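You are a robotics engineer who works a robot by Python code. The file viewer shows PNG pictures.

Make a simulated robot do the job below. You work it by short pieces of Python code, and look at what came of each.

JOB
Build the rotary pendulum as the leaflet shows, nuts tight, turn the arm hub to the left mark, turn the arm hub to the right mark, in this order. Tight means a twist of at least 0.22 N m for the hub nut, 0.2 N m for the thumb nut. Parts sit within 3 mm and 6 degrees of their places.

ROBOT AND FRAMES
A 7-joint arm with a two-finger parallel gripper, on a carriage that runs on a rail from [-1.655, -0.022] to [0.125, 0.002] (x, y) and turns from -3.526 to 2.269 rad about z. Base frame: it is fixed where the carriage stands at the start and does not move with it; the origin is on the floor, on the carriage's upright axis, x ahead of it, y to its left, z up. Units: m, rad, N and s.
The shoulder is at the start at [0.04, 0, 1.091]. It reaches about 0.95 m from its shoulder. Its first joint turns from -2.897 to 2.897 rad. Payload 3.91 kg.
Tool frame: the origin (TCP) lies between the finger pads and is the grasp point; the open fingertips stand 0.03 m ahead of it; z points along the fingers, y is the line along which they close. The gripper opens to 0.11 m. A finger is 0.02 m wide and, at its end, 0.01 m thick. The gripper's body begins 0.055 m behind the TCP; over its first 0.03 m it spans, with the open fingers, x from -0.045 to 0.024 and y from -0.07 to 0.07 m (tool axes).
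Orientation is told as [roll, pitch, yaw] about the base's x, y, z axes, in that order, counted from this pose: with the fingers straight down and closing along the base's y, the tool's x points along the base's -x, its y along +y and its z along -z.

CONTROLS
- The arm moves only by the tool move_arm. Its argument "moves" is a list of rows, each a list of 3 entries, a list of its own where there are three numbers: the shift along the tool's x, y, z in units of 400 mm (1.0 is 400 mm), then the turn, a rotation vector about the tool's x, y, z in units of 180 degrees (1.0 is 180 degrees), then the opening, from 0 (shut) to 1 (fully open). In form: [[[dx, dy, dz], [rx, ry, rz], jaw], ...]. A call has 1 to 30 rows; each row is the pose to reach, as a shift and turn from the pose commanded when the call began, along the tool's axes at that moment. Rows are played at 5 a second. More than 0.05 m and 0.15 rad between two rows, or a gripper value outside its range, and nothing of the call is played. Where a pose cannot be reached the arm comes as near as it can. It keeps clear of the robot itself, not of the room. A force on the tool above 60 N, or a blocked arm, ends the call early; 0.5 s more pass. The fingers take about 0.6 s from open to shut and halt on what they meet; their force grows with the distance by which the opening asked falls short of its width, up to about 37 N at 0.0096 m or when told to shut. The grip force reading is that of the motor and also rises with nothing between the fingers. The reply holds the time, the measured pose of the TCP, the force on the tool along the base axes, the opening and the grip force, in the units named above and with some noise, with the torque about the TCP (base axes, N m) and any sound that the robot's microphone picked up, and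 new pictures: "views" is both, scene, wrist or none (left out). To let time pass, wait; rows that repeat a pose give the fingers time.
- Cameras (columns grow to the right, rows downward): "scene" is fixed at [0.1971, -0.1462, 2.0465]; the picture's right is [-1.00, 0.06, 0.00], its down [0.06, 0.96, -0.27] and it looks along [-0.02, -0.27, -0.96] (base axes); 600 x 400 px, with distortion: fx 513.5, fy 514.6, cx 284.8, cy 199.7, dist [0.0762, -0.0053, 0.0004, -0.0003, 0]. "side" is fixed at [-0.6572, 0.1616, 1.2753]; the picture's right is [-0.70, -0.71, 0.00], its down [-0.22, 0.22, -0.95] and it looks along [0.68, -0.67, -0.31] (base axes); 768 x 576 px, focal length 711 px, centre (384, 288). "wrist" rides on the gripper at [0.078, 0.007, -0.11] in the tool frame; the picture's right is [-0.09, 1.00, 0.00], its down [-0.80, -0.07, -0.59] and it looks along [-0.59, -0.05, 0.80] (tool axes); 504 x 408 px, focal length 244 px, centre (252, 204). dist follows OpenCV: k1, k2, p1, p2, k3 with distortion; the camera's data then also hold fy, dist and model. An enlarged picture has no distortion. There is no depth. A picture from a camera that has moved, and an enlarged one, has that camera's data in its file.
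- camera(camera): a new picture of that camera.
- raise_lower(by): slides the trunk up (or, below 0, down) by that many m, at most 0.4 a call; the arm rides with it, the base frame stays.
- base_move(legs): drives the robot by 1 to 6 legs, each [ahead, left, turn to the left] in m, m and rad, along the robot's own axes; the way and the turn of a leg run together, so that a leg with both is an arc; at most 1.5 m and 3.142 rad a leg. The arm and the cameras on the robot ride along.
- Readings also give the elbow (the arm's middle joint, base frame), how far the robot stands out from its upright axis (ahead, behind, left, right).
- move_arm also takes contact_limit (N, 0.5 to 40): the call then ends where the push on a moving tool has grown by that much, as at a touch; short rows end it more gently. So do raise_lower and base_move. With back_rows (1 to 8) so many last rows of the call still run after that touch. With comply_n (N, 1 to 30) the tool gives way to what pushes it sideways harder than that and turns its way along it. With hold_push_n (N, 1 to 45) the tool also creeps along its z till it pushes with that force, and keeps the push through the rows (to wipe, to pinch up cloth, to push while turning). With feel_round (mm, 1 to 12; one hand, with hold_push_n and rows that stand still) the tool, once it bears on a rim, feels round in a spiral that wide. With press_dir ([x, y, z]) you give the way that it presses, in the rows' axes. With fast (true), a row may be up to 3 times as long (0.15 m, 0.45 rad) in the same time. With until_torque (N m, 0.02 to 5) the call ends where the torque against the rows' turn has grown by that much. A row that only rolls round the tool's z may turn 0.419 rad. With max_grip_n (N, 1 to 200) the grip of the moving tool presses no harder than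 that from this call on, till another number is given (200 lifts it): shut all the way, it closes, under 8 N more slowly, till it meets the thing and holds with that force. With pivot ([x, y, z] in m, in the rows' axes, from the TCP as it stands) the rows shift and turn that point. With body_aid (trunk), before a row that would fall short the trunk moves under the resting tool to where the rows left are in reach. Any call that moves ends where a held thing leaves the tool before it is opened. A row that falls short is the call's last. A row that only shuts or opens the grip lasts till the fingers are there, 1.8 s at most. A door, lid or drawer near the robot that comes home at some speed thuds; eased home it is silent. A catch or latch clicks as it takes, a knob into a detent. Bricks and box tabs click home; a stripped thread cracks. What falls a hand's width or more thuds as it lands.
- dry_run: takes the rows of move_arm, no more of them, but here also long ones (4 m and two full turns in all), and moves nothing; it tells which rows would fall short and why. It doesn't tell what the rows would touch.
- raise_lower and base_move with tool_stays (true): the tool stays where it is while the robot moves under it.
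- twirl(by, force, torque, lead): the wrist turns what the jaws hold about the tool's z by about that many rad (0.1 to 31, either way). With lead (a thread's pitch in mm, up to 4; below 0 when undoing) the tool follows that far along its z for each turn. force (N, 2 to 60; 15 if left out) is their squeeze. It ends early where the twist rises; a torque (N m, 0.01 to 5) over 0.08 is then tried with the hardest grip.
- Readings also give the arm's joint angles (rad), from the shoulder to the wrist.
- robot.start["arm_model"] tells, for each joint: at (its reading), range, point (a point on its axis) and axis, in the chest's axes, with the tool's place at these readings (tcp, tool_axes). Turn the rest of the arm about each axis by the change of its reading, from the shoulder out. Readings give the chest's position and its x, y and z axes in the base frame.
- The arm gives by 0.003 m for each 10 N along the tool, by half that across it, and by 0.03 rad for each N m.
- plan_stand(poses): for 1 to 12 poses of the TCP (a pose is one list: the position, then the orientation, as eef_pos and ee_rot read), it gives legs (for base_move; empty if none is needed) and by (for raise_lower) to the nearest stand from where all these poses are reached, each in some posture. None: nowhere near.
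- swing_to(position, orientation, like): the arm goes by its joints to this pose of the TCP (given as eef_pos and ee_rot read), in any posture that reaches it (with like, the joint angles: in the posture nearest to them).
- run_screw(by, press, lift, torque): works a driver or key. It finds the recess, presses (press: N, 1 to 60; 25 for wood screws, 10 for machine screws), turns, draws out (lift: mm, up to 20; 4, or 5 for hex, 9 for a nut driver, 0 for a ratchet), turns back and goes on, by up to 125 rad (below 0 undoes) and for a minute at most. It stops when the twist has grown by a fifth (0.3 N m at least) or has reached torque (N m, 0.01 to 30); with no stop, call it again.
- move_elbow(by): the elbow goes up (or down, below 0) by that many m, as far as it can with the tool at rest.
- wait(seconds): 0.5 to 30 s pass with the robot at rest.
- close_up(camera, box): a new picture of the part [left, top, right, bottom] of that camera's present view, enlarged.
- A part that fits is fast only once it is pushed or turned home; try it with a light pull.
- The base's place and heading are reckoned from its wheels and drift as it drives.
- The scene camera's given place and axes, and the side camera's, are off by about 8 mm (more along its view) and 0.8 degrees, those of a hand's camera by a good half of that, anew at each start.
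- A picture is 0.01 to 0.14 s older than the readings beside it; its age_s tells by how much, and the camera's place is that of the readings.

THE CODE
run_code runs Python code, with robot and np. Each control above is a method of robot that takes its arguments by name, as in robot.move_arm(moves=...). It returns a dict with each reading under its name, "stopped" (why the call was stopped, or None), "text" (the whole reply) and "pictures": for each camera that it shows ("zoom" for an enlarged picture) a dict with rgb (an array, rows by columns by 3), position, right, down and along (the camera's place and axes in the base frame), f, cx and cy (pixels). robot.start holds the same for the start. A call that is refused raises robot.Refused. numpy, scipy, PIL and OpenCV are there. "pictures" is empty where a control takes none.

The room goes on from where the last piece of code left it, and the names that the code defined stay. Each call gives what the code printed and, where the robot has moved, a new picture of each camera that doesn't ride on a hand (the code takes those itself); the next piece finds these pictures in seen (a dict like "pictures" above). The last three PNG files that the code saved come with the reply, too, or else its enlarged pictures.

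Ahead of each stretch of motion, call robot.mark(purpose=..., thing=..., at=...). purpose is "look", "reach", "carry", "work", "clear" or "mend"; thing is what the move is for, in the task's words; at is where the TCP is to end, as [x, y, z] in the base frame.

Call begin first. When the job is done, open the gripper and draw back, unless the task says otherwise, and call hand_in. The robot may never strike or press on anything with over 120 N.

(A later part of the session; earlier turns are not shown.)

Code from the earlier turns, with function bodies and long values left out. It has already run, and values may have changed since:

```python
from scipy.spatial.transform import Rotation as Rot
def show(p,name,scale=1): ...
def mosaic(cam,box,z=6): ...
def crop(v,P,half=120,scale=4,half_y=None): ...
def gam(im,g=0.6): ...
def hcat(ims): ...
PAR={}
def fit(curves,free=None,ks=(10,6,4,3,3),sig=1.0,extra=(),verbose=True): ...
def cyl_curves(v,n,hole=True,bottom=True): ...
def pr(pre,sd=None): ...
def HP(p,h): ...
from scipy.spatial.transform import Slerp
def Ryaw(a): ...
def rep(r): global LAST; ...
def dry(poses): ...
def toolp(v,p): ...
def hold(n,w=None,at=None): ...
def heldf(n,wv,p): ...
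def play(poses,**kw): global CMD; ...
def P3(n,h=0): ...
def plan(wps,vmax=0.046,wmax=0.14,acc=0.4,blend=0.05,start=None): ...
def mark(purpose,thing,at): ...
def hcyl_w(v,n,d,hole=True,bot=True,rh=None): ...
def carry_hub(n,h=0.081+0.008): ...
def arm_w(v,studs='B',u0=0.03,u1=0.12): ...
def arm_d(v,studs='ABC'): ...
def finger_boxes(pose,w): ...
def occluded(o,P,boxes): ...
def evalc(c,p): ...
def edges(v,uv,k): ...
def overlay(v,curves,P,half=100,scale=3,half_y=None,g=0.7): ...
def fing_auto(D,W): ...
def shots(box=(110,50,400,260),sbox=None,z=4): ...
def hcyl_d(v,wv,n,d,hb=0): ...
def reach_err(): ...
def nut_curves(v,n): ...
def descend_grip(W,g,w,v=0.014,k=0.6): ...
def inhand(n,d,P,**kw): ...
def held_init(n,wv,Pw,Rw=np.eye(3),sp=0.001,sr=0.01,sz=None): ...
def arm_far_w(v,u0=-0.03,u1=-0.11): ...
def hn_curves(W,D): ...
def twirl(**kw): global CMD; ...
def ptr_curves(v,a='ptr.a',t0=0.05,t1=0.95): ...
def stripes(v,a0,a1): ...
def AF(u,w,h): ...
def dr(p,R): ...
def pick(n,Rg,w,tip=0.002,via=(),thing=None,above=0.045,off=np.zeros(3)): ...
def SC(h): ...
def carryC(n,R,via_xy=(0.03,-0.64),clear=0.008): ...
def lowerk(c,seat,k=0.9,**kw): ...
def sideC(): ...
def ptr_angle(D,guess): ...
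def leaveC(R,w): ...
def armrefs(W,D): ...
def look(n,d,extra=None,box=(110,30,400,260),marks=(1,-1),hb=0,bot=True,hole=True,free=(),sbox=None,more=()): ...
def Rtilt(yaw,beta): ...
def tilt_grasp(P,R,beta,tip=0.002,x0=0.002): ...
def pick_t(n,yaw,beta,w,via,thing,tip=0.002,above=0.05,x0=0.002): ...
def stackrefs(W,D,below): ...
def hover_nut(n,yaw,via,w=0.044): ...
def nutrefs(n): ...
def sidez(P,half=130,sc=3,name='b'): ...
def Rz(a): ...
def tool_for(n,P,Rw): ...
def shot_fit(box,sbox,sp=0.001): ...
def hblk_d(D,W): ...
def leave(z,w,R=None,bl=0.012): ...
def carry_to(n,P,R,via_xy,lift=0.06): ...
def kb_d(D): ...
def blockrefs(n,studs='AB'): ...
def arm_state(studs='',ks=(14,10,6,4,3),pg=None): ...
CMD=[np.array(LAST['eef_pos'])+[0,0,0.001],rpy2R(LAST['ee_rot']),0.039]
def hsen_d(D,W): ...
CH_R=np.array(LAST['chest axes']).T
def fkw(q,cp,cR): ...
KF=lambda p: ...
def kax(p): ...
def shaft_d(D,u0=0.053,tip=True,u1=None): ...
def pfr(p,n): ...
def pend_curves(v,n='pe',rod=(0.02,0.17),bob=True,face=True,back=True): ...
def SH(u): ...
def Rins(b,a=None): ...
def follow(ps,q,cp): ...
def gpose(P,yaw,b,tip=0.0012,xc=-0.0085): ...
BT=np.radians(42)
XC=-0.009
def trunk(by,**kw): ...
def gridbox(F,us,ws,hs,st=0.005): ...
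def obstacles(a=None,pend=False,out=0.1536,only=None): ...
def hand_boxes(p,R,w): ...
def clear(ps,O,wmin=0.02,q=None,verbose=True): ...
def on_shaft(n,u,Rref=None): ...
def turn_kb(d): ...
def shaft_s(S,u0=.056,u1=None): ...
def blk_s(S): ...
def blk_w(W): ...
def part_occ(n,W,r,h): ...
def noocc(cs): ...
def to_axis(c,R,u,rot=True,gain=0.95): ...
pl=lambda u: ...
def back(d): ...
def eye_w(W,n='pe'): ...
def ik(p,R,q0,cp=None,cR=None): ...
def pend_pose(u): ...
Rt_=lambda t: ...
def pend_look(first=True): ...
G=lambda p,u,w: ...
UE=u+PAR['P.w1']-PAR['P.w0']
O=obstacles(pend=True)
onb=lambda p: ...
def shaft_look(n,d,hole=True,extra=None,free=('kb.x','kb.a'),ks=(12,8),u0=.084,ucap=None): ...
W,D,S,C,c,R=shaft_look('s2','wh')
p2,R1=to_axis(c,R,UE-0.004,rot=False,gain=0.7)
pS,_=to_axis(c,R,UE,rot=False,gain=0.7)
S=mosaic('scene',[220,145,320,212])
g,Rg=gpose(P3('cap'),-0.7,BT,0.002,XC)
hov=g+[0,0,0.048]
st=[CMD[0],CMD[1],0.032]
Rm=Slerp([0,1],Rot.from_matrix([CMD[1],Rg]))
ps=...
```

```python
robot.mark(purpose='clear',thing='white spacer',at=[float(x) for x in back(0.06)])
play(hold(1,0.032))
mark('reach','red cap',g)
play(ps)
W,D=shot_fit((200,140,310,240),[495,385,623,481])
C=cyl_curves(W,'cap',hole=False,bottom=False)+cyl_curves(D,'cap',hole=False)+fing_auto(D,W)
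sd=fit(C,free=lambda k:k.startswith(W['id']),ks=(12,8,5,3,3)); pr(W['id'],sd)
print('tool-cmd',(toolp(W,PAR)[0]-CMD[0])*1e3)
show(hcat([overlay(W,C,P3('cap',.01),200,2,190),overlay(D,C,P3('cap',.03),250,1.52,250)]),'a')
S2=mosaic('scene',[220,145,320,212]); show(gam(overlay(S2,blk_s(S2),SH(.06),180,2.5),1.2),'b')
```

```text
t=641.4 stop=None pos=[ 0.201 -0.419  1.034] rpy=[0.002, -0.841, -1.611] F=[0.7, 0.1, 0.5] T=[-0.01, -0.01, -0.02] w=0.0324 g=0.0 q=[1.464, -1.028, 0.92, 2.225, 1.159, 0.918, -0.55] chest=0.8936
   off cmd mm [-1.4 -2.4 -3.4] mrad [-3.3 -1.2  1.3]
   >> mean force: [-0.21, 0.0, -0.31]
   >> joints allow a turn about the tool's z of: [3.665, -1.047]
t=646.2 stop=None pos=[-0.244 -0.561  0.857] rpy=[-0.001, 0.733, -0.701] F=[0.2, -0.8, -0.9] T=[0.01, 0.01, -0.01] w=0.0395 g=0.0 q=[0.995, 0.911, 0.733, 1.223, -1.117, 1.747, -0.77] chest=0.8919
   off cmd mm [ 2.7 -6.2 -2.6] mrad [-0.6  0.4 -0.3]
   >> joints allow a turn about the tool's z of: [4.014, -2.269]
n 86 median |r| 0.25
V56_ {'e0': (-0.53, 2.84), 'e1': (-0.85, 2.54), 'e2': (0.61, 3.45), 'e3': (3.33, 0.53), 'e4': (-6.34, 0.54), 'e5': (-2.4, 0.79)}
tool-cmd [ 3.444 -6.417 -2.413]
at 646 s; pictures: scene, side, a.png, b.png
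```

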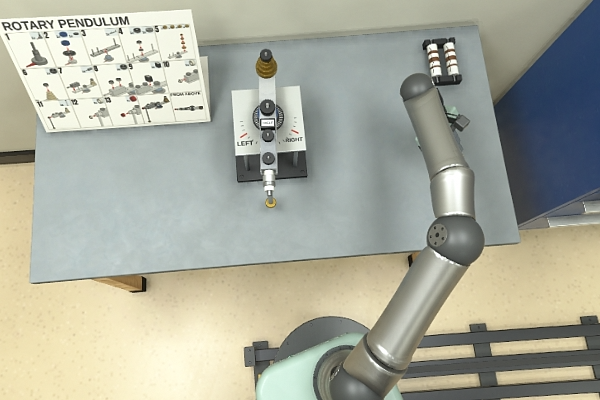

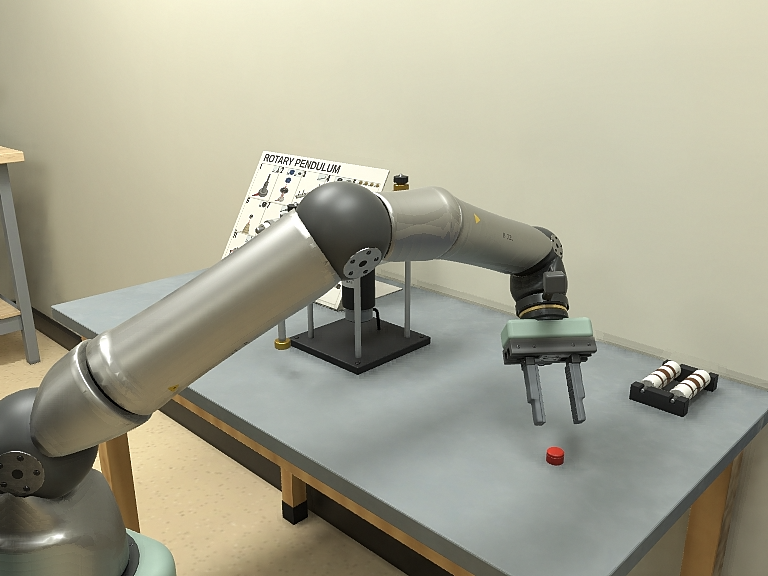

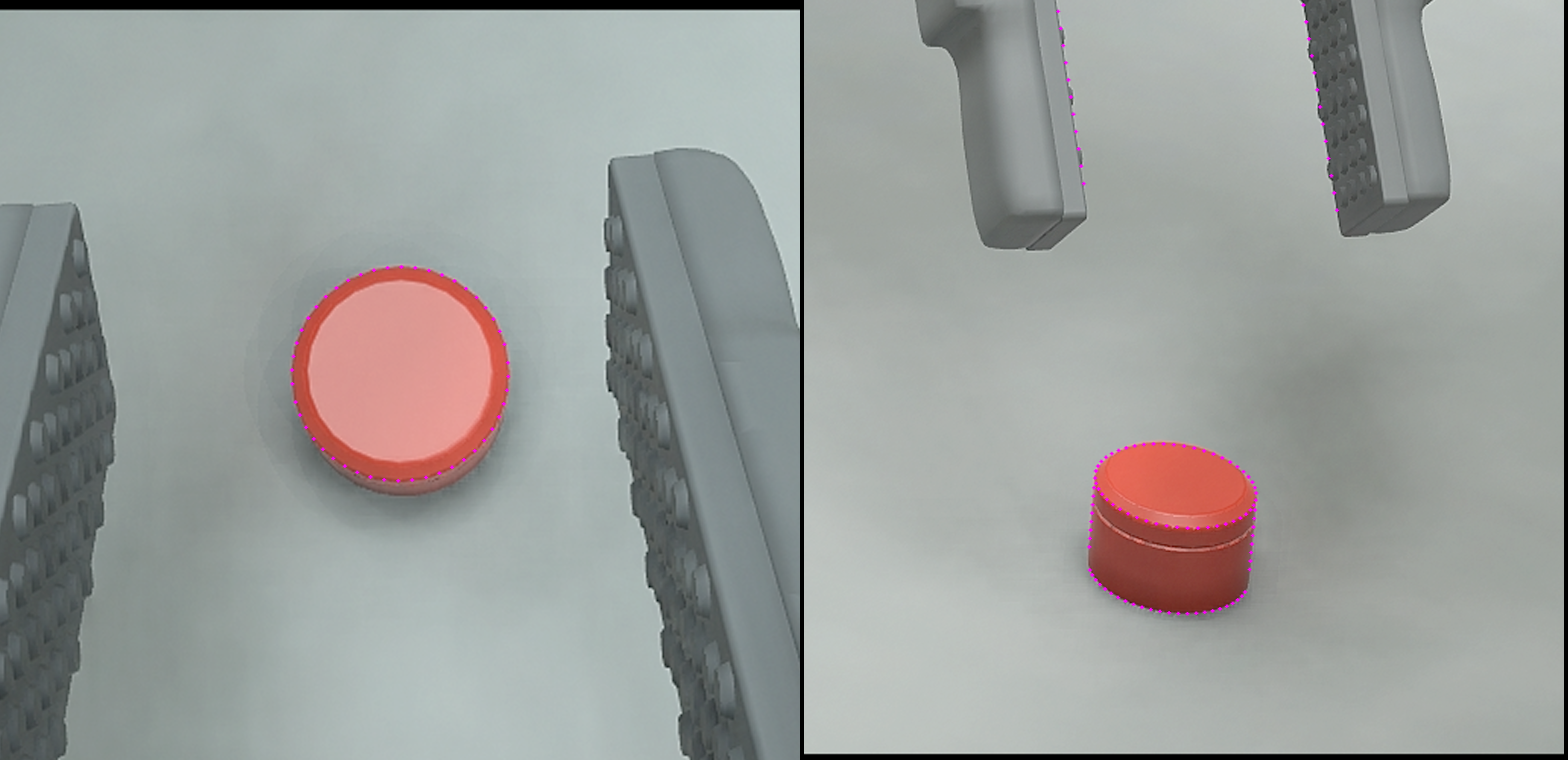

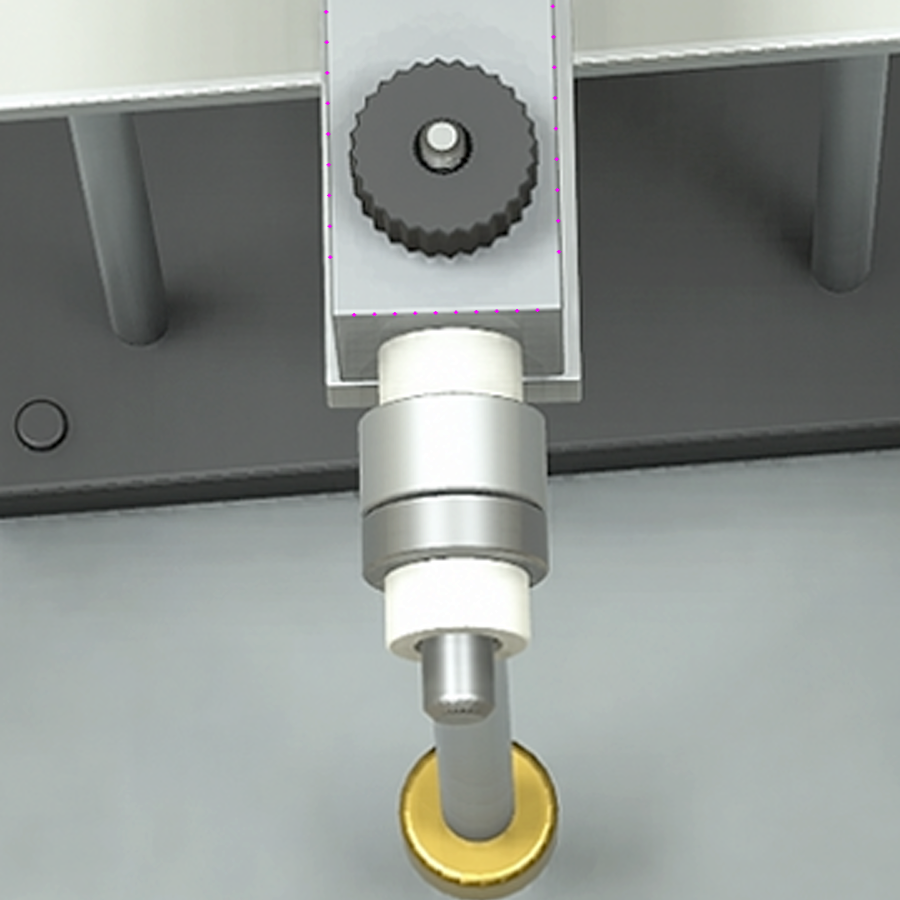

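```python
descend_grip(W,g,0.036,v=0.016,k=0.92)
W,D=shot_fit((180,130,330,260),[495,400,623,496])
held_init('cp',W,P3('cap'),sp=0.002,sr=0.02)
C=hcyl_w(W,'cp','cap',bot=True,hole=False)+hcyl_d(D,W,'cp','cap')+fing_auto(D,W)
onb=lambda p:(heldf('cp',W,p)[0][2]-p['zt'])/0.0005
sd=fit(C,free=lambda k:k.startswith(('cp',W['id'])),ks=(16,10,6,4,3),extra=[onb]); pr('cp',sd); pr(W['id'],sd)
c,R=heldf('cp',W,PAR); print(c,R[:,2])
show(hcat([overlay(W,C,c,200,2,190),overlay(D,C,c,190,2,190)]),'a')
for i in range(3): PAR[f'cp.r{i}']=0
BIAS=np.array([-0.0004,-0.0025,-0.0033])
ph,Rh=on_shaft('cp',PAR['K.ls']+0.012); ph=ph-BIAS
Rm=Slerp([0,1],Rot.from_matrix([CMD[1],Rh]))
ps=plan([(CMD[0]+[0.005,0.005,0.07],CMD[1],0.0,0.035,0.035),(np.array([-0.11,-0.375,1.03]),Rm([.65]).as_matrix()[0],0.0,0.10,0.044),(np.array([0.19,-0.345,1.055]),Rh,0.0,0.04,0.038),(ph,Rh,0.0,0,0.02)])
clear(ps,O); dry(ps)
```

```text
t=648.0 stop=None pos=[-0.25  -0.554  0.81 ] rpy=[-0.002, 0.734, -0.702] F=[-0.9, -1.6, 0.0] T=[0.01, 0.02, 0.01] w=0.0208 g=37.2 q=[1.014, 0.958, 0.726, 1.283, -1.143, 1.682, -0.705] chest=0.8936
   off cmd mm [ 0.6 -4.8 -4.1] mrad [-0.5  1.7 -0.7]
   >> mean force: [-0.29, 0.06, -0.19]
   >> joints allow a turn about the tool's z of: [3.84, -2.269]
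n 159 median |r| 0.25
cp {'.t0': (-10.92, 0.36), '.r0': (-2.4, 11.7), '.t1': (0.21, 0.05), '.r1': (3.34, 8.11), '.t2': (29.74, 0.5), '.r2': (-2.15, 12.23)}
V57_ {'e0': (-2.28, 3.45), 'e1': (-1.27, 3.24), 'e2': (0.13, 3.5), 'e3': (1.22, 0.55), 'e4': (-5.75, 0.63), 'e5': (-3.27, 0.65)}
[-0.258 -0.547  0.781] [-0.001 -0.002  1.   ]
0 [-0.25  -0.548  0.823] hand 47 ('bench', 4) arm 199 [ 1.029  0.93   0.734  1.307 -1.135  1.685 -0.711] 0.0
1 [-0.248 -0.547  0.849] hand 65 ('bench', 4) arm 200 [ 1.03   0.89   0.74   1.299 -1.114  1.712 -0.742] 0.0
2 [-0.241 -0.538  0.882] hand 94 ('bench', 4) arm 201 [ 1.026  0.819  0.727  1.316 -1.069  1.73  -0.77 ] 0.0
3 [-0.232 -0.528  0.897] hand 119 ('bench', 4) arm 210 [ 1.079  0.755  0.766  1.373 -1.002  1.683 -0.719] 0.0
4 [-0.218 -0.51   0.913] hand 139 ('bench', 4) arm 220 [ 1.161  0.66   0.819  1.47  -0.906  1.597 -0.649] 0.0
5 [-0.203 -0.491  0.93 ] hand 160 ('bench', 4) arm 230 [ 1.255  0.553  0.874  1.57  -0.8    1.498 -0.597] 0.0
6 [-0.187 -0.472  0.947] hand 181 ('bench', 4) arm 244 [ 1.362  0.438  0.927  1.664 -0.681  1.389 -0.573] 0.0
7 [-0.172 -0.452  0.963] hand 203 ('bench', 4) arm 262 [ 1.483  0.306  0.975  1.753 -0.533  1.272 -0.589] 0.0
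8 [-0.156 -0.433  0.98 ] hand 213 ('plate', 4) arm 273 [ 1.602  0.144  0.987  1.836 -0.326  1.155 -0.674] 0.0
9 [-0.138 -0.415  0.995] hand 216 ('plate', 4) arm 280 [ 1.643 -0.037  0.902  1.916 -0.062  1.068 -0.821] 0.0
10 [-0.118 -0.4    1.008] hand 221 ('plate', 4) arm 284 [ 1.609 -0.188  0.772  1.994  0.171  1.029 -0.94 ] 0.0
11 [-0.095 -0.387  1.02 ] hand 209 ('pend', 4) arm 285 [ 1.551 -0.309  0.657  2.07   0.353  1.011 -1.006] 0.0
12 [-0.061 -0.374  1.03 ] hand 187 ('pend', 4) arm 278 [ 1.49  -0.428  0.589  2.135  0.471  1.024 -1.01 ] 0.0
13 [-0.025 -0.367  1.037] hand 165 ('pend', 4) arm 266 [ 1.435 -0.533  0.56   2.191  0.566  1.027 -0.974] 0.0
14 [ 0.012 -0.363  1.04 ] hand 144 ('shaft', 4) arm 251 [ 1.389 -0.629  0.56   2.238  0.648  1.02  -0.915] 0.0
15 [ 0.049 -0.359  1.043] hand 127 ('shaft', 4) arm 239 [ 1.346 -0.725  0.575  2.275  0.724  1.011 -0.841] 0.0
16 [ 0.086 -0.355  1.046] hand 101 ('shaft', 0) arm 230 [ 1.31  -0.82   0.601  2.301  0.795  1.001 -0.754] 0.0
17 [ 0.124 -0.352  1.049] hand 72 ('shaft', 0) arm 226 [ 1.28  -0.915  0.635  2.315  0.862  0.993 -0.656] 0.0
18 [ 0.16  -0.349  1.052] hand 55 ('shaft', 0) arm 225 [ 1.258 -1.009  0.676  2.32   0.927  0.979 -0.55 ] 0.0
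19 [ 0.177 -0.352  1.051] hand 49 ('shaft', 0) arm 222 [ 1.255 -1.052  0.708  2.325  0.975  0.95  -0.499] 0.0
20 [ 0.192 -0.363  1.047] hand 38 ('shaft', 0) arm 210 [ 1.276 -1.054  0.766  2.302  1.     0.936 -0.469] 0.0
21 [ 0.201 -0.378  1.04 ] hand 21 ('shaft', 0) arm 193 [ 1.307 -1.038  0.828  2.283  1.032  0.904 -0.463] 0.0
22 [ 0.204 -0.386  1.036] hand 14 ('shaft', 2) arm 185 [ 1.323 -1.027  0.856  2.276  1.047  0.887 -0.465] 0.0
23 rows: every row is in reach
at 648 s; pictures: scene, side, a.png
```

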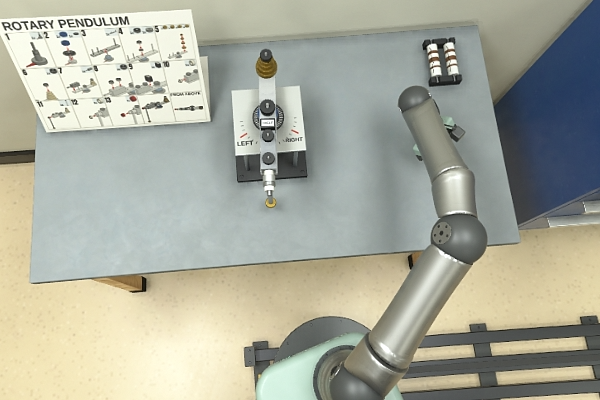

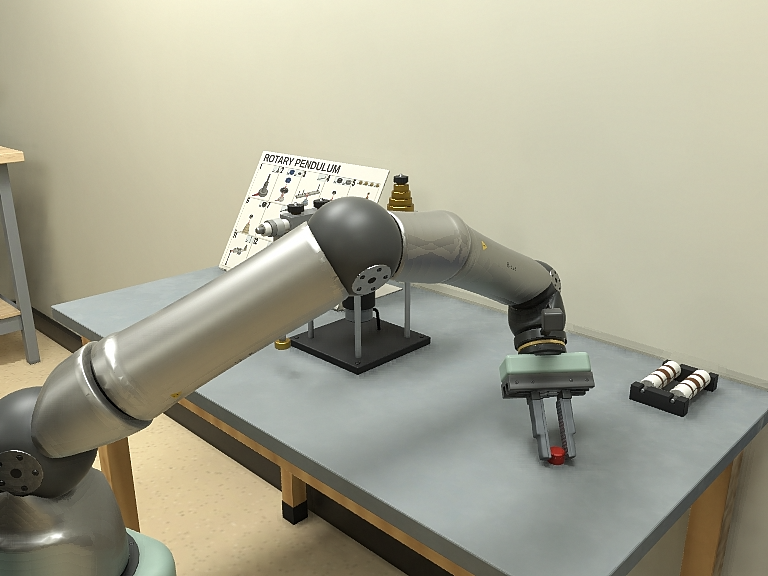

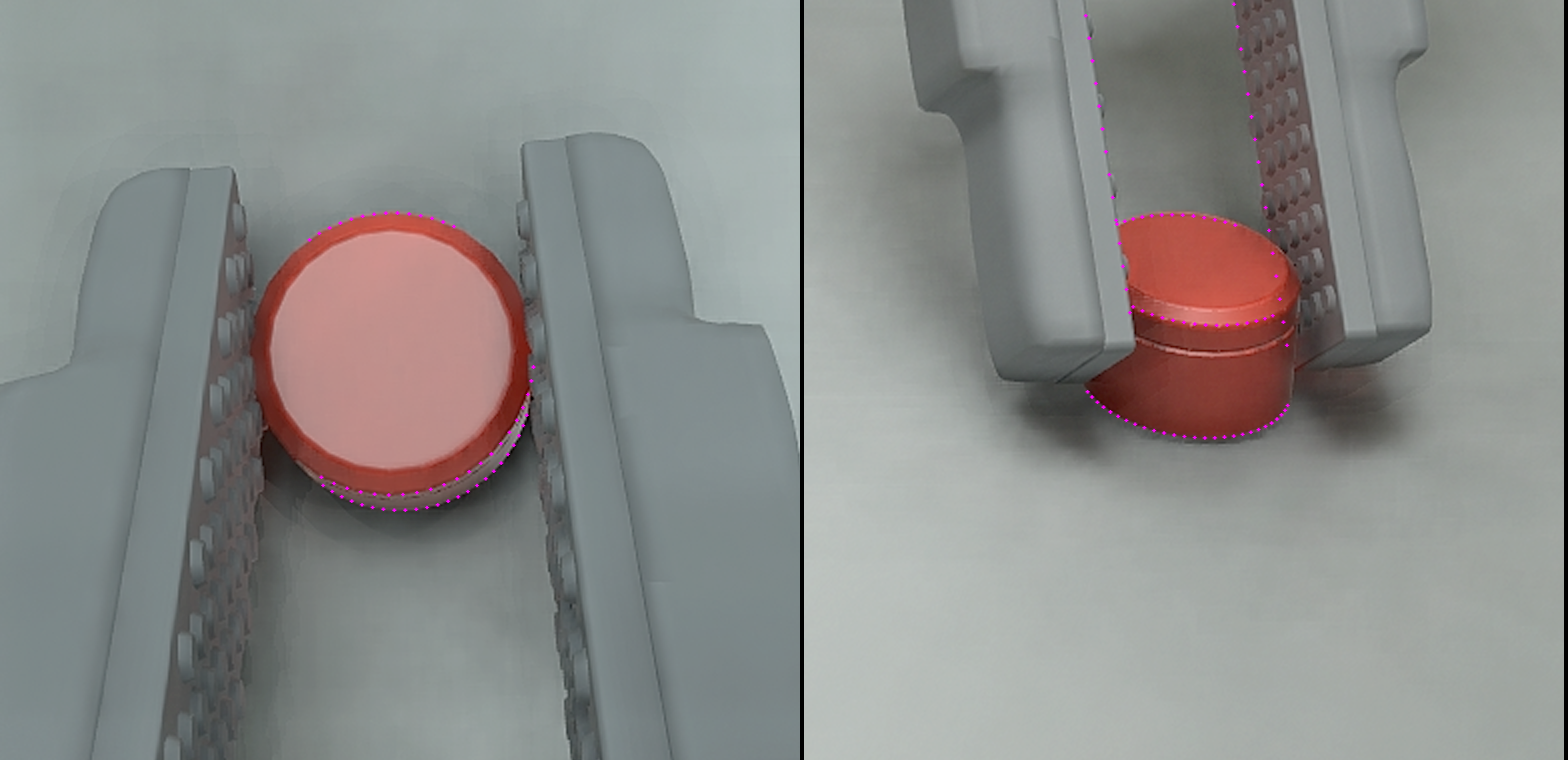

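```python
mark('carry','red cap',on_shaft('cp',UE+0.0105)[0])
play(ps)
W,D,S,C,c,R=shaft_look('cp','cap',hole=False,u0=.092)
```

```text
t=653.0 stop=None pos=[ 0.202 -0.389  1.031] rpy=[-0.004, -0.838, -1.609] F=[0.2, 0.2, -0.1] T=[0.01, 0.0, -0.02] w=0.0207 g=37.4 q=[1.435, -1.129, 0.843, 2.283, 1.166, 1.007, -0.559] chest=0.8924
   off cmd mm [-1.9 -2.7 -5.3] mrad [-0.1  2.7 -1. ]
   >> joints allow a turn about the tool's z of: [3.665, -0.698]
n 344 median |r| 0.77
n 346 median |r| 0.47
cp {'.t0': (-11.26, 0.21), '.r0': (-1.79, 10.27), '.t1': (0.21, 0.05), '.r1': (7.75, 8.03), '.t2': (30.26, 0.28), '.r2': (-1.61, 10.65)}
V58_ {'e0': (0.17, 2.45), 'e1': (-0.49, 3.76), 'e2': (-1.16, 3.11), 'e3': (-1.67, 0.59), 'e4': (-2.01, 0.31), 'e5': (-4.85, 0.54)}
kb. {'x': (197.64, 0.23), 'y': -528.54, 'a': (1533.25, 2.77), 'z': 1006.13}
u-tip 11.85483056982861 off axis [-0.98   0.037 -1.677] tilt [ 1.376 -0.084  7.94 ] tool-cmd [-1.816 -1.992 -4.879]
at 653 s; pictures: scene, side, a.png, b.png
```

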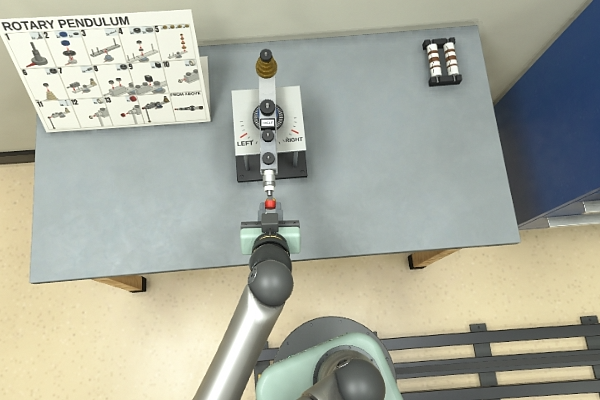

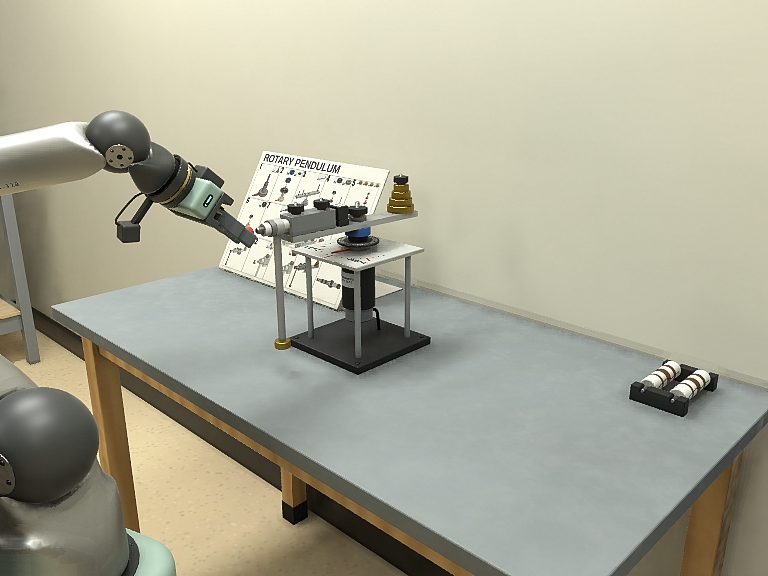

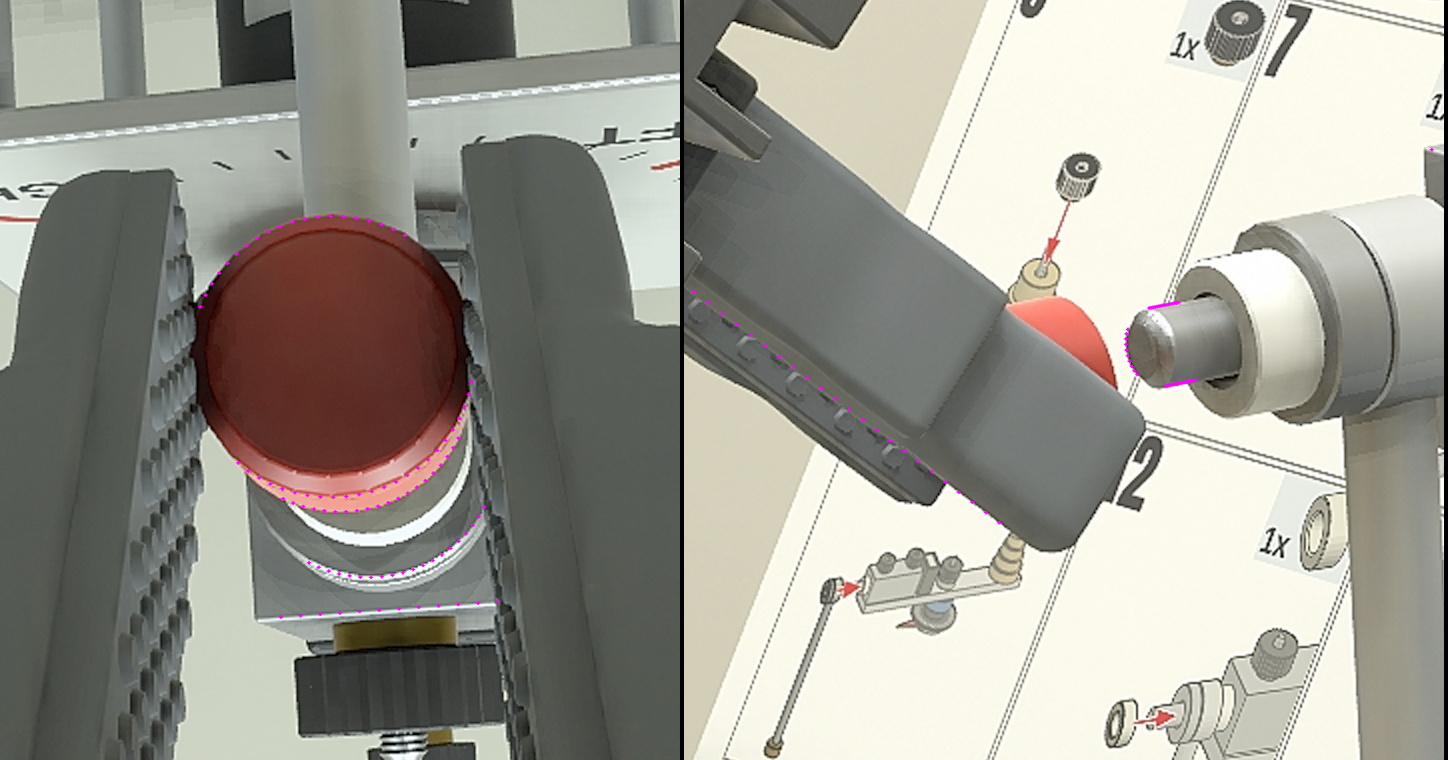

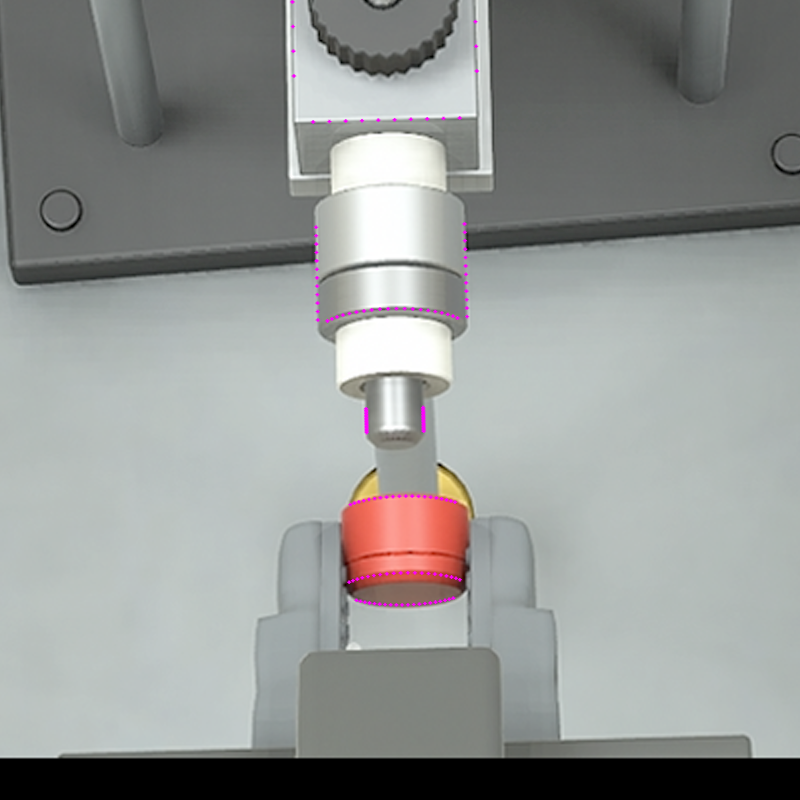

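```python
UC=UE+0.0103
p1,R1=to_axis(c,R,PAR['K.ls']+0.004,rot=False,gain=0.85); p2,_=to_axis(c,R,UC-0.005,rot=False,gain=0.85); pS,_=to_axis(c,R,UC,rot=False,gain=0.85)
ps=plan([(p1,R1,0.0,0.002),(p2,R1,0.0)],vmax=0.005); dry(ps)
play(ps,contact_limit=12); print('short of seat mm',(CMD[0]-pS)@kax(PAR)*1e3)
D=sidez(SH(0.085),150,2.5,'a'); S=mosaic('scene',[220,145,320,212]); show(gam(crop(S,SH(.07),180,2.5)['rgb'],0.9),'b')
```

```text
6 rows: every row is in reach
t=654.9 stop=stopped in row 6: the force on the tool changed by as much as was asked; the commanded pose now lies on the row's line, as far along as the tool got pos=[ 0.204 -0.41   1.033] rpy=[-0.003, -0.834, -1.609] F=[0.2, 5.5, -2.2] T=[0.08, -0.01, -0.02] w=0.0207 g=37.3 q=[1.487, -1.094, 0.894, 2.241, 1.189, 0.988, -0.565] chest=0.8935
   off cmd mm [-0.1 -2.7 -4.5] mrad [ 3.8  1.9 -0.2]
   >> joints allow a turn about the tool's z of: [3.665, -1.222]
   >> heard: snap
   >> stopped in row 6: the force on the tool changed by as much as was asked; the commanded pose now lies on the row's line, as far along as the tool got
short of seat mm 0.7888107388054837
at 655 s; pictures: scene, side, a.png, b.png
```

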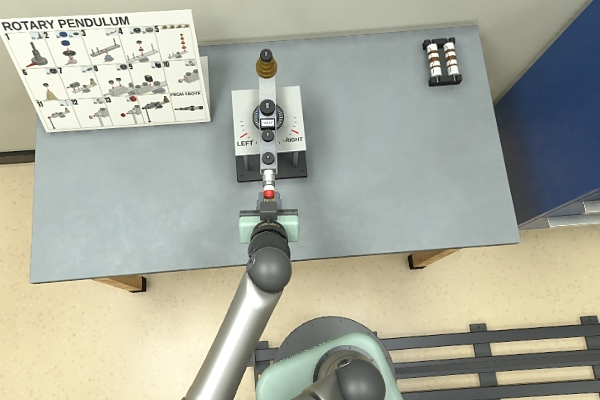

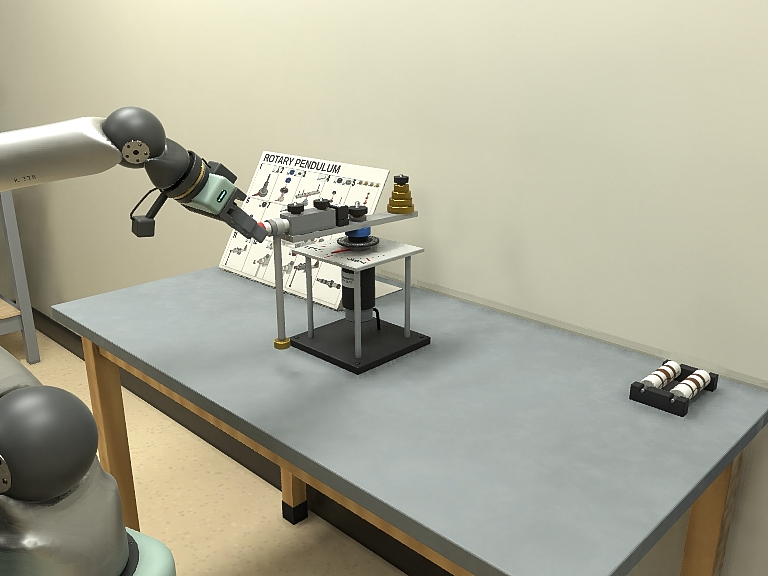

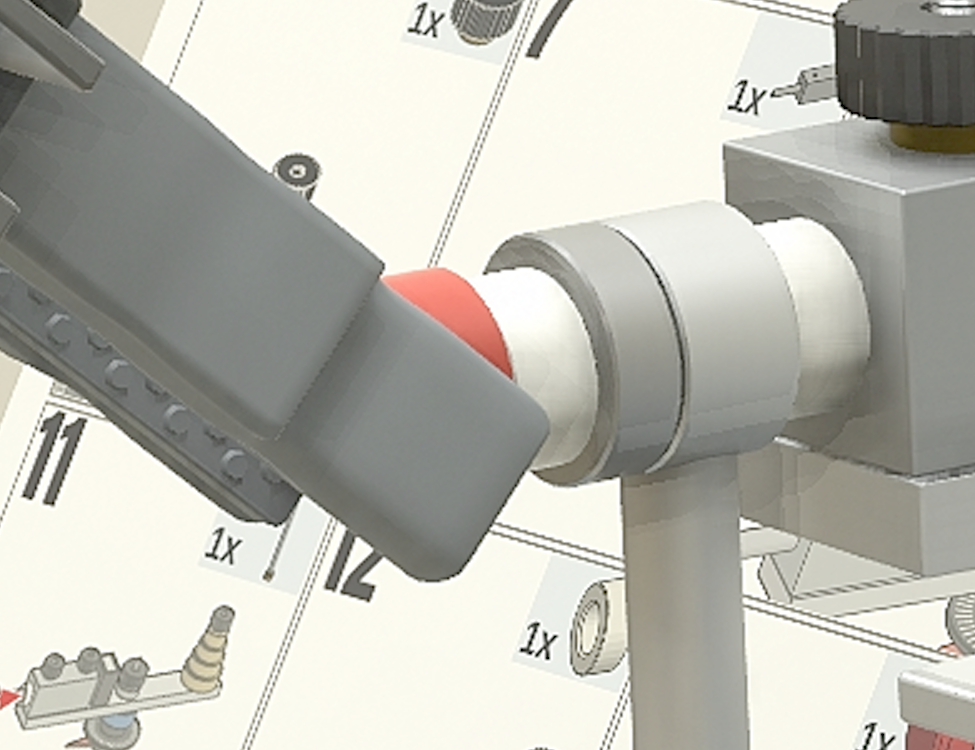

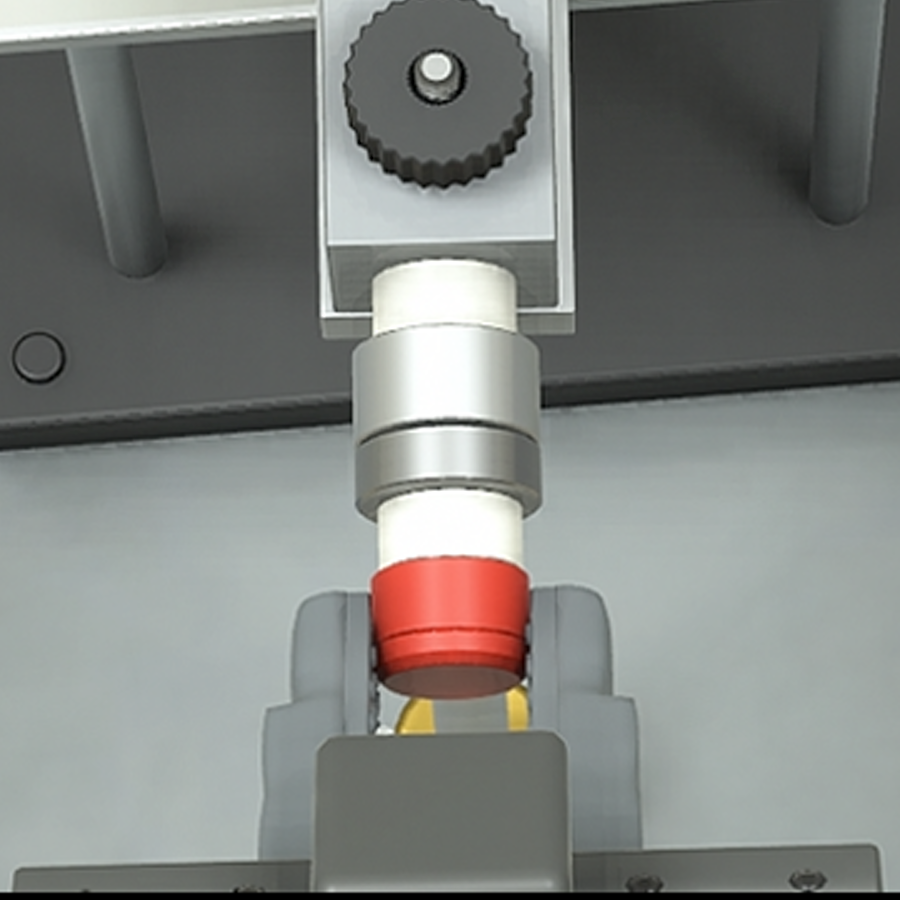

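```python
PAR['arm.a']=1.522; Da=arm_state()
UF=0.100; ZF=1.031
def fork(a,z=ZF): return np.array([PAR['st.x']+UF*np.cos(a),PAR['st.y']+UF*np.sin(a),z]),Ryaw(a-np.pi)
aL=PAR['st.a']-PAR['mk.a']; aR=PAR['st.a']+PAR['mk.a']
for dz in (0.10,0.2):
    cp=np.array(LAST['chest position'])+[0,0,dz]; q=np.array(LAST['joint angles']); print('dz',dz)
    s0=[CMD[0]+[0,0,dz],CMD[1],0.05]; p,R_=fork(PAR['arm.a'])
    seq=plan([(p+[0,0,0.075],R_,0.05,0.03),(p,R_,0.05)],start=s0)+[fork(a)+(0.04,) for a in np.r_[np.linspace(PAR['arm.a'],aL-.05,8),np.linspace(aL,aR+.05,15)]]
    for i,(p,R_,w) in enumerate(seq):
        q,e=ik(p,R_,q,cp)
        if i%2==0 or e>.001: print(i,p,q,round(e*1e3,1),fkw(q,cp,CH_R)[2][3])
```

```text
n 173 median |r| 0.68
arm-mark -0.06722760062980515 ptr-mark -0.010654239355266881 arm-ptr -0.05657336127453827
dz 0.1
0 [ 0.204 -0.411  1.137] [ 1.499 -1.082  0.891  2.218  1.166  1.011 -0.552] 0.0 [0.357 0.058 1.193]
2 [ 0.202 -0.437  1.13 ] [ 1.638 -0.988  0.994  2.07   1.068  1.144 -0.489] 0.0 [0.35  0.007 1.22 ]
4 [ 0.201 -0.474  1.12 ] [ 1.874 -0.896  1.18   1.842  0.961  1.35  -0.41 ] 0.0 [ 0.333 -0.069  1.242]
6 [ 0.199 -0.509  1.11 ] [ 2.151 -0.872  1.39   1.587  0.902  1.591 -0.346] 0.0 [ 0.312 -0.148  1.243]
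8 [ 0.199 -0.528  1.062] [ 2.272 -0.929  1.515  1.545  0.929  1.631 -0.351] 0.0 [ 0.311 -0.186  1.223]
10 [ 0.199 -0.528  1.031] [ 2.264 -0.96   1.541  1.604  0.959  1.576 -0.374] 0.0 [ 0.319 -0.187  1.212]
12 [ 0.213 -0.529  1.031] [ 2.256 -0.989  1.526  1.58   0.989  1.603 -0.207] 0.0 [ 0.326 -0.187  1.204]
14 [ 0.241 -0.539  1.031] [ 2.264 -1.046  1.508  1.506  1.049  1.657  0.136] 0.0 [ 0.335 -0.194  1.186]
16 [ 0.264 -0.557  1.031] [ 2.304 -1.094  1.504  1.401  1.108  1.708  0.488] 0.0 [ 0.337 -0.208  1.17 ]
18 [ 0.282 -0.581  1.031] [ 2.369 -1.105  1.548  1.268  1.129  1.725  0.857] 0.0 [ 0.327 -0.229  1.165]
20 [ 0.271 -0.564  1.031] [ 2.32  -1.067  1.555  1.362  1.079  1.685  0.617] 0.0 [ 0.33  -0.212  1.177]
22 [ 0.248 -0.543  1.031] [ 2.27  -1.009  1.563  1.481  1.011  1.626  0.257] 0.0 [ 0.329 -0.193  1.196]
24 [ 0.22  -0.531  1.031] [ 2.253 -0.943  1.583  1.566  0.943  1.564 -0.094] 0.0 [ 0.318 -0.183  1.216]
26 [ 0.19  -0.528  1.031] [ 2.275 -0.875  1.621  1.614  0.876  1.504 -0.434] 0.0 [ 0.301 -0.183  1.236]
28 [ 0.16  -0.533  1.031] [ 2.335 -0.814  1.681  1.622  0.815  1.456 -0.761] 0.0 [ 0.28  -0.192  1.251]
30 [ 0.133 -0.548  1.031] [ 2.43  -0.772  1.761  1.587  0.764  1.426 -1.075] 0.0 [ 0.257 -0.209  1.261]
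32 [ 0.112 -0.57   1.031] [ 2.547 -0.756  1.857  1.514  0.729  1.419 -1.374] 0.0 [ 0.234 -0.23   1.263]
dz 0.2
0 [ 0.204 -0.411  1.234] [ 1.498 -1.084  0.896  2.224  1.172  1.006 -0.555] 0.0 [0.358 0.058 1.292]
2 [ 0.202 -0.438  1.204] [ 1.636 -1.003  1.036  2.123  1.108  1.1   -0.514] 0.0 [0.354 0.008 1.314]
4 [ 0.201 -0.475  1.163] [ 1.877 -0.94   1.259  1.954  1.037  1.253 -0.461] 0.0 [ 0.346 -0.071  1.327]
6 [ 0.199 -0.512  1.123] [ 2.15  -0.956  1.484  1.745  0.993  1.446 -0.412] 0.0 [ 0.333 -0.154  1.316]
8 [ 0.199 -0.528  1.063] [ 2.263 -1.028  1.618  1.708  1.036  1.46  -0.422] 0.0 [ 0.334 -0.193  1.288]
10 [ 0.199 -0.528  1.031] [ 2.268 -1.062  1.658  1.744  1.079  1.411 -0.444] 0.0 [ 0.34  -0.197  1.276]
12 [ 0.213 -0.529  1.031] [ 2.254 -1.088  1.645  1.721  1.1    1.436 -0.272] 0.0 [ 0.346 -0.194  1.267]
14 [ 0.241 -0.539  1.031] [ 2.25  -1.139  1.628  1.648  1.143  1.487  0.079] 0.0 [ 0.355 -0.196  1.251]
16 [ 0.264 -0.557  1.031] [ 2.277 -1.174  1.631  1.546  1.173  1.524  0.438] 0.0 [ 0.355 -0.207  1.238]
18 [ 0.282 -0.581  1.031] [ 2.334 -1.182  1.671  1.422  1.172  1.536  0.806] 0.0 [ 0.347 -0.224  1.234]
20 [ 0.271 -0.564  1.031] [ 2.296 -1.143  1.682  1.51   1.136  1.495  0.567] 0.0 [ 0.348 -0.21   1.247]
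22 [ 0.248 -0.543  1.031] [ 2.261 -1.084  1.695  1.624  1.087  1.436  0.205] 0.0 [ 0.346 -0.196  1.267]
24 [ 0.22  -0.531  1.031] [ 2.26  -1.022  1.718  1.707  1.036  1.375 -0.153] 0.0 [ 0.335 -0.192  1.287]
26 [ 0.19  -0.528  1.031] [ 2.295 -0.96   1.753  1.754  0.983  1.318 -0.502] 0.0 [ 0.319 -0.197  1.306]
28 [ 0.16  -0.533  1.031] [ 2.363 -0.907  1.804  1.761  0.931  1.271 -0.838] 0.0 [ 0.298 -0.21   1.321]
30 [ 0.133 -0.548  1.031] [ 2.458 -0.871  1.871  1.728  0.882  1.241 -1.156] 0.0 [ 0.275 -0.229  1.33 ]
32 [ 0.112 -0.57   1.031] [ 2.566 -0.857  1.946  1.656  0.842  1.232 -1.456] 0.0 [ 0.253 -0.251  1.332]
at 655 s; pictures: b.png
```

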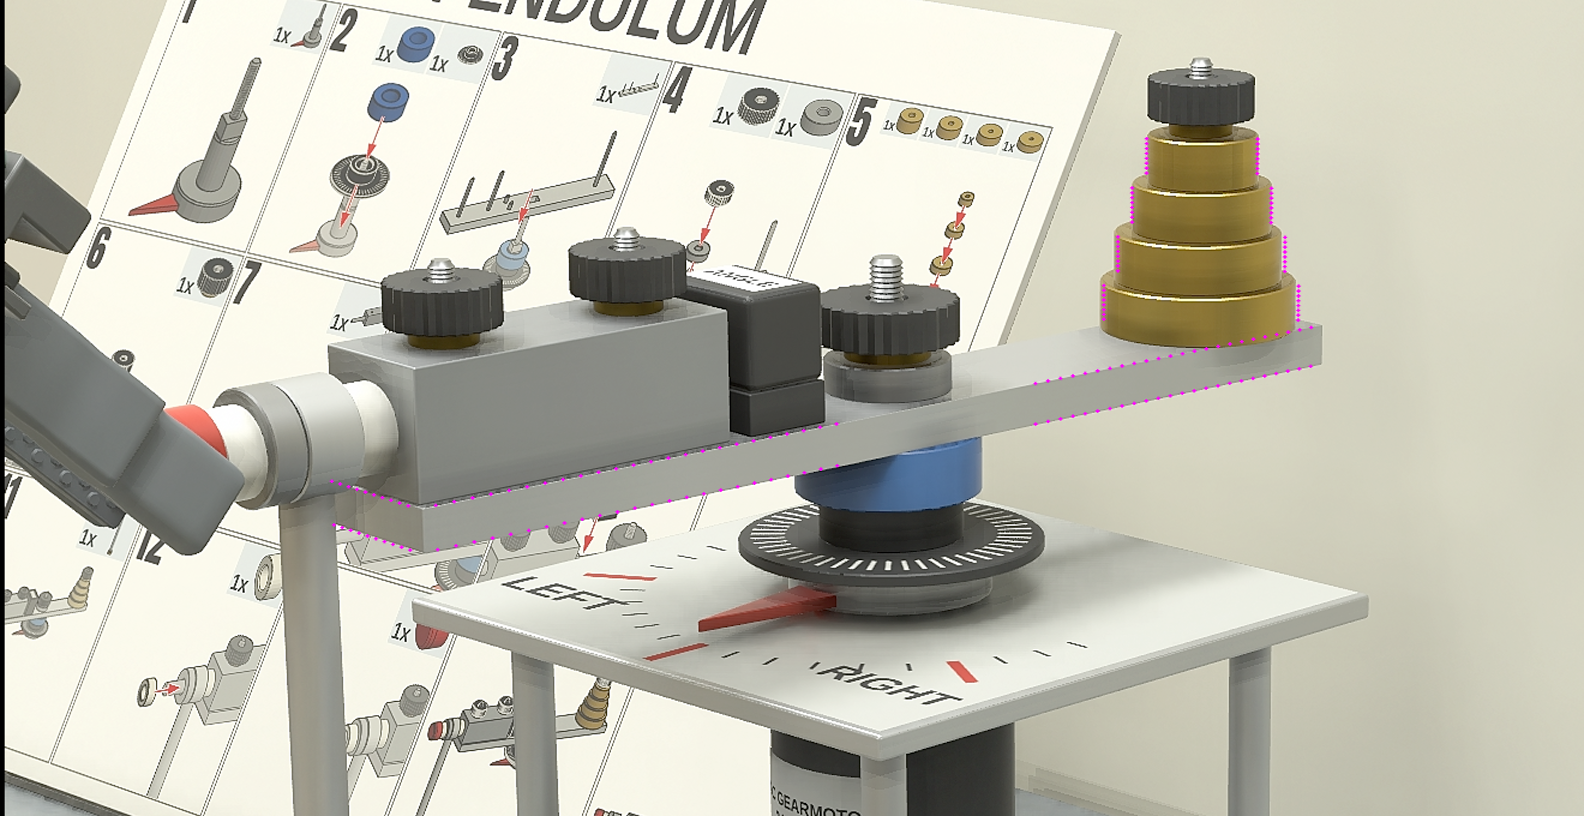

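```python
ZF=1.026
robot.mark(purpose='clear',thing='red cap',at=[float(x) for x in CMD[0]+[0,0,0.08]])
play(hold(1,0.045))
trunk(0.08)
BIAS=reach_err()+[0.0003,0,0.0005]; print(BIAS)
aP=PAR['st.a']-0.013
p,R_=fork(aP,ZF); p=p-BIAS
PAR['arm.a']=1.523; O=obstacles(pend=True)
ps=plan([(p+[0,0,0.085],R_,0.062,0.03),(p,R_,0.062,0,0.022)])
clear([(a+BIAS,b,w) for a,b,w in ps],O); dry(ps)
```

```text
t=656.3 stop=None pos=[ 0.203 -0.41   1.032] rpy=[-0.003, -0.834, -1.609] F=[0.5, -0.4, -0.8] T=[0.04, 0.01, 0.03] w=0.0445 g=0.0 q=[1.484, -1.096, 0.892, 2.243, 1.189, 0.986, -0.565] chest=0.8935
   off cmd mm [-0.2 -2.3 -4.9] mrad [ 3.8  1.9 -0.2]
   >> mean force: [-0.23, 0.18, -0.57]
   >> joints allow a turn about the tool's z of: [3.665, -1.222]
t=657.8 stop=None pos=[ 0.202 -0.41   1.112] rpy=[-0.004, -0.834, -1.607] F=[0.1, -0.2, 0.0] T=[0.04, -0.02, -0.01] w=0.0445 g=0.0 q=[1.485, -1.096, 0.894, 2.244, 1.19, 0.986, -0.567] chest=0.9743
   off cmd mm [-1.4 -2.3 -5.1] mrad [3.9 2.5 1. ]
chest moved 0.0808000000000001
[-0.001 -0.002 -0.005]
0 [ 0.202 -0.414  1.113] hand 56 ('pend', 0) arm 221 [ 1.503 -1.079  0.904  2.223  1.175  1.003 -0.56 ] 0.0
1 [ 0.201 -0.425  1.113] hand 51 ('pend', 0) arm 218 [ 1.562 -1.032  0.94   2.154  1.124  1.065 -0.535] 0.0
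2 [ 0.2   -0.443  1.112] hand 44 ('nuts', 0) arm 215 [ 1.665 -0.965  1.01   2.039  1.05   1.168 -0.497] 0.0
3 [ 0.198 -0.463  1.112] hand 34 ('nuts', 0) arm 208 [ 1.789 -0.906  1.103  1.908  0.982  1.284 -0.458] 0.0
4 [ 0.197 -0.482  1.112] hand 28 ('nuts', 0) arm 202 [ 1.93  -0.864  1.211  1.768  0.928  1.411 -0.423] 0.0
5 [ 0.195 -0.501  1.111] hand 27 ('nuts', 0) arm 198 [ 2.087 -0.845  1.326  1.618  0.892  1.55  -0.393] 0.0
6 [ 0.194 -0.515  1.108] hand 25 ('nuts', 0) arm 188 [ 2.221 -0.848  1.424  1.492  0.871  1.679 -0.373] 0.0
7 [ 0.194 -0.523  1.099] hand 18 ('nuts', 0) arm 177 [ 2.287 -0.851  1.49   1.44   0.86   1.718 -0.36 ] 0.0
8 [ 0.193 -0.527  1.078] hand 11 ('nuts', 0) arm 159 [ 2.288 -0.874  1.508  1.476  0.878  1.679 -0.375] 0.0
9 [ 0.193 -0.527  1.056] hand 9 ('blk', 0) arm 140 [ 2.278 -0.894  1.522  1.525  0.896  1.638 -0.393] 0.0
10 [ 0.193 -0.527  1.035] hand 7 ('bar', 0) arm 122 [ 2.271 -0.915  1.538  1.569  0.915  1.598 -0.409] 0.0
11 [ 0.193 -0.527  1.026] hand 7 ('bar', 0) arm 114 [ 2.269 -0.923  1.546  1.586  0.923  1.582 -0.416] 0.0
12 rows: every row is in reach
at 658 s; pictures: scene, side
```

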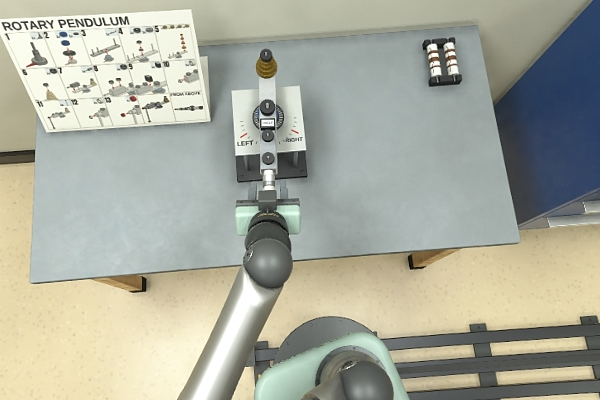

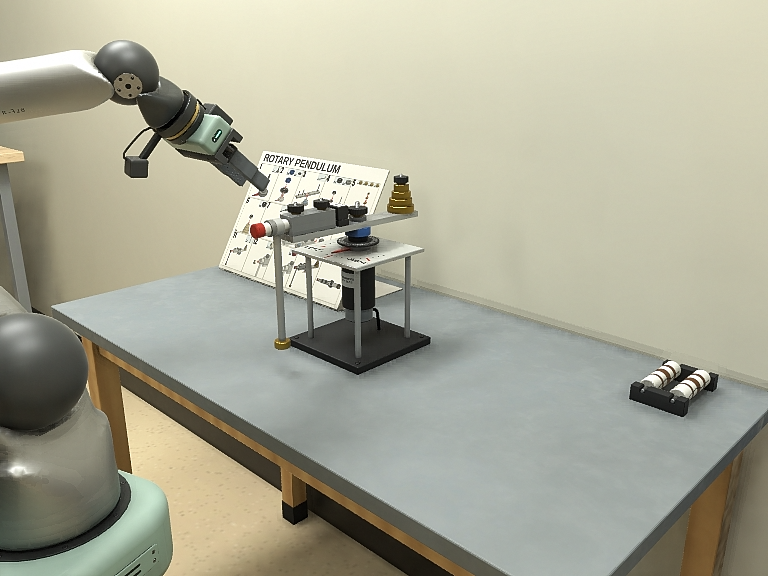

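```python
DB=mosaic('side',[235,160,460,375]); show(crop(DB,HP(PAR,.0)+[0,.035,0],660,1.1,600),'a')
SB=mosaic('scene',[215,40,320,205]); show(SB,'b',1.1)
print(robot.wait(seconds=0.5)['time'] if False else '')
```

```text
at 658 s; pictures: a.png, b.png
```

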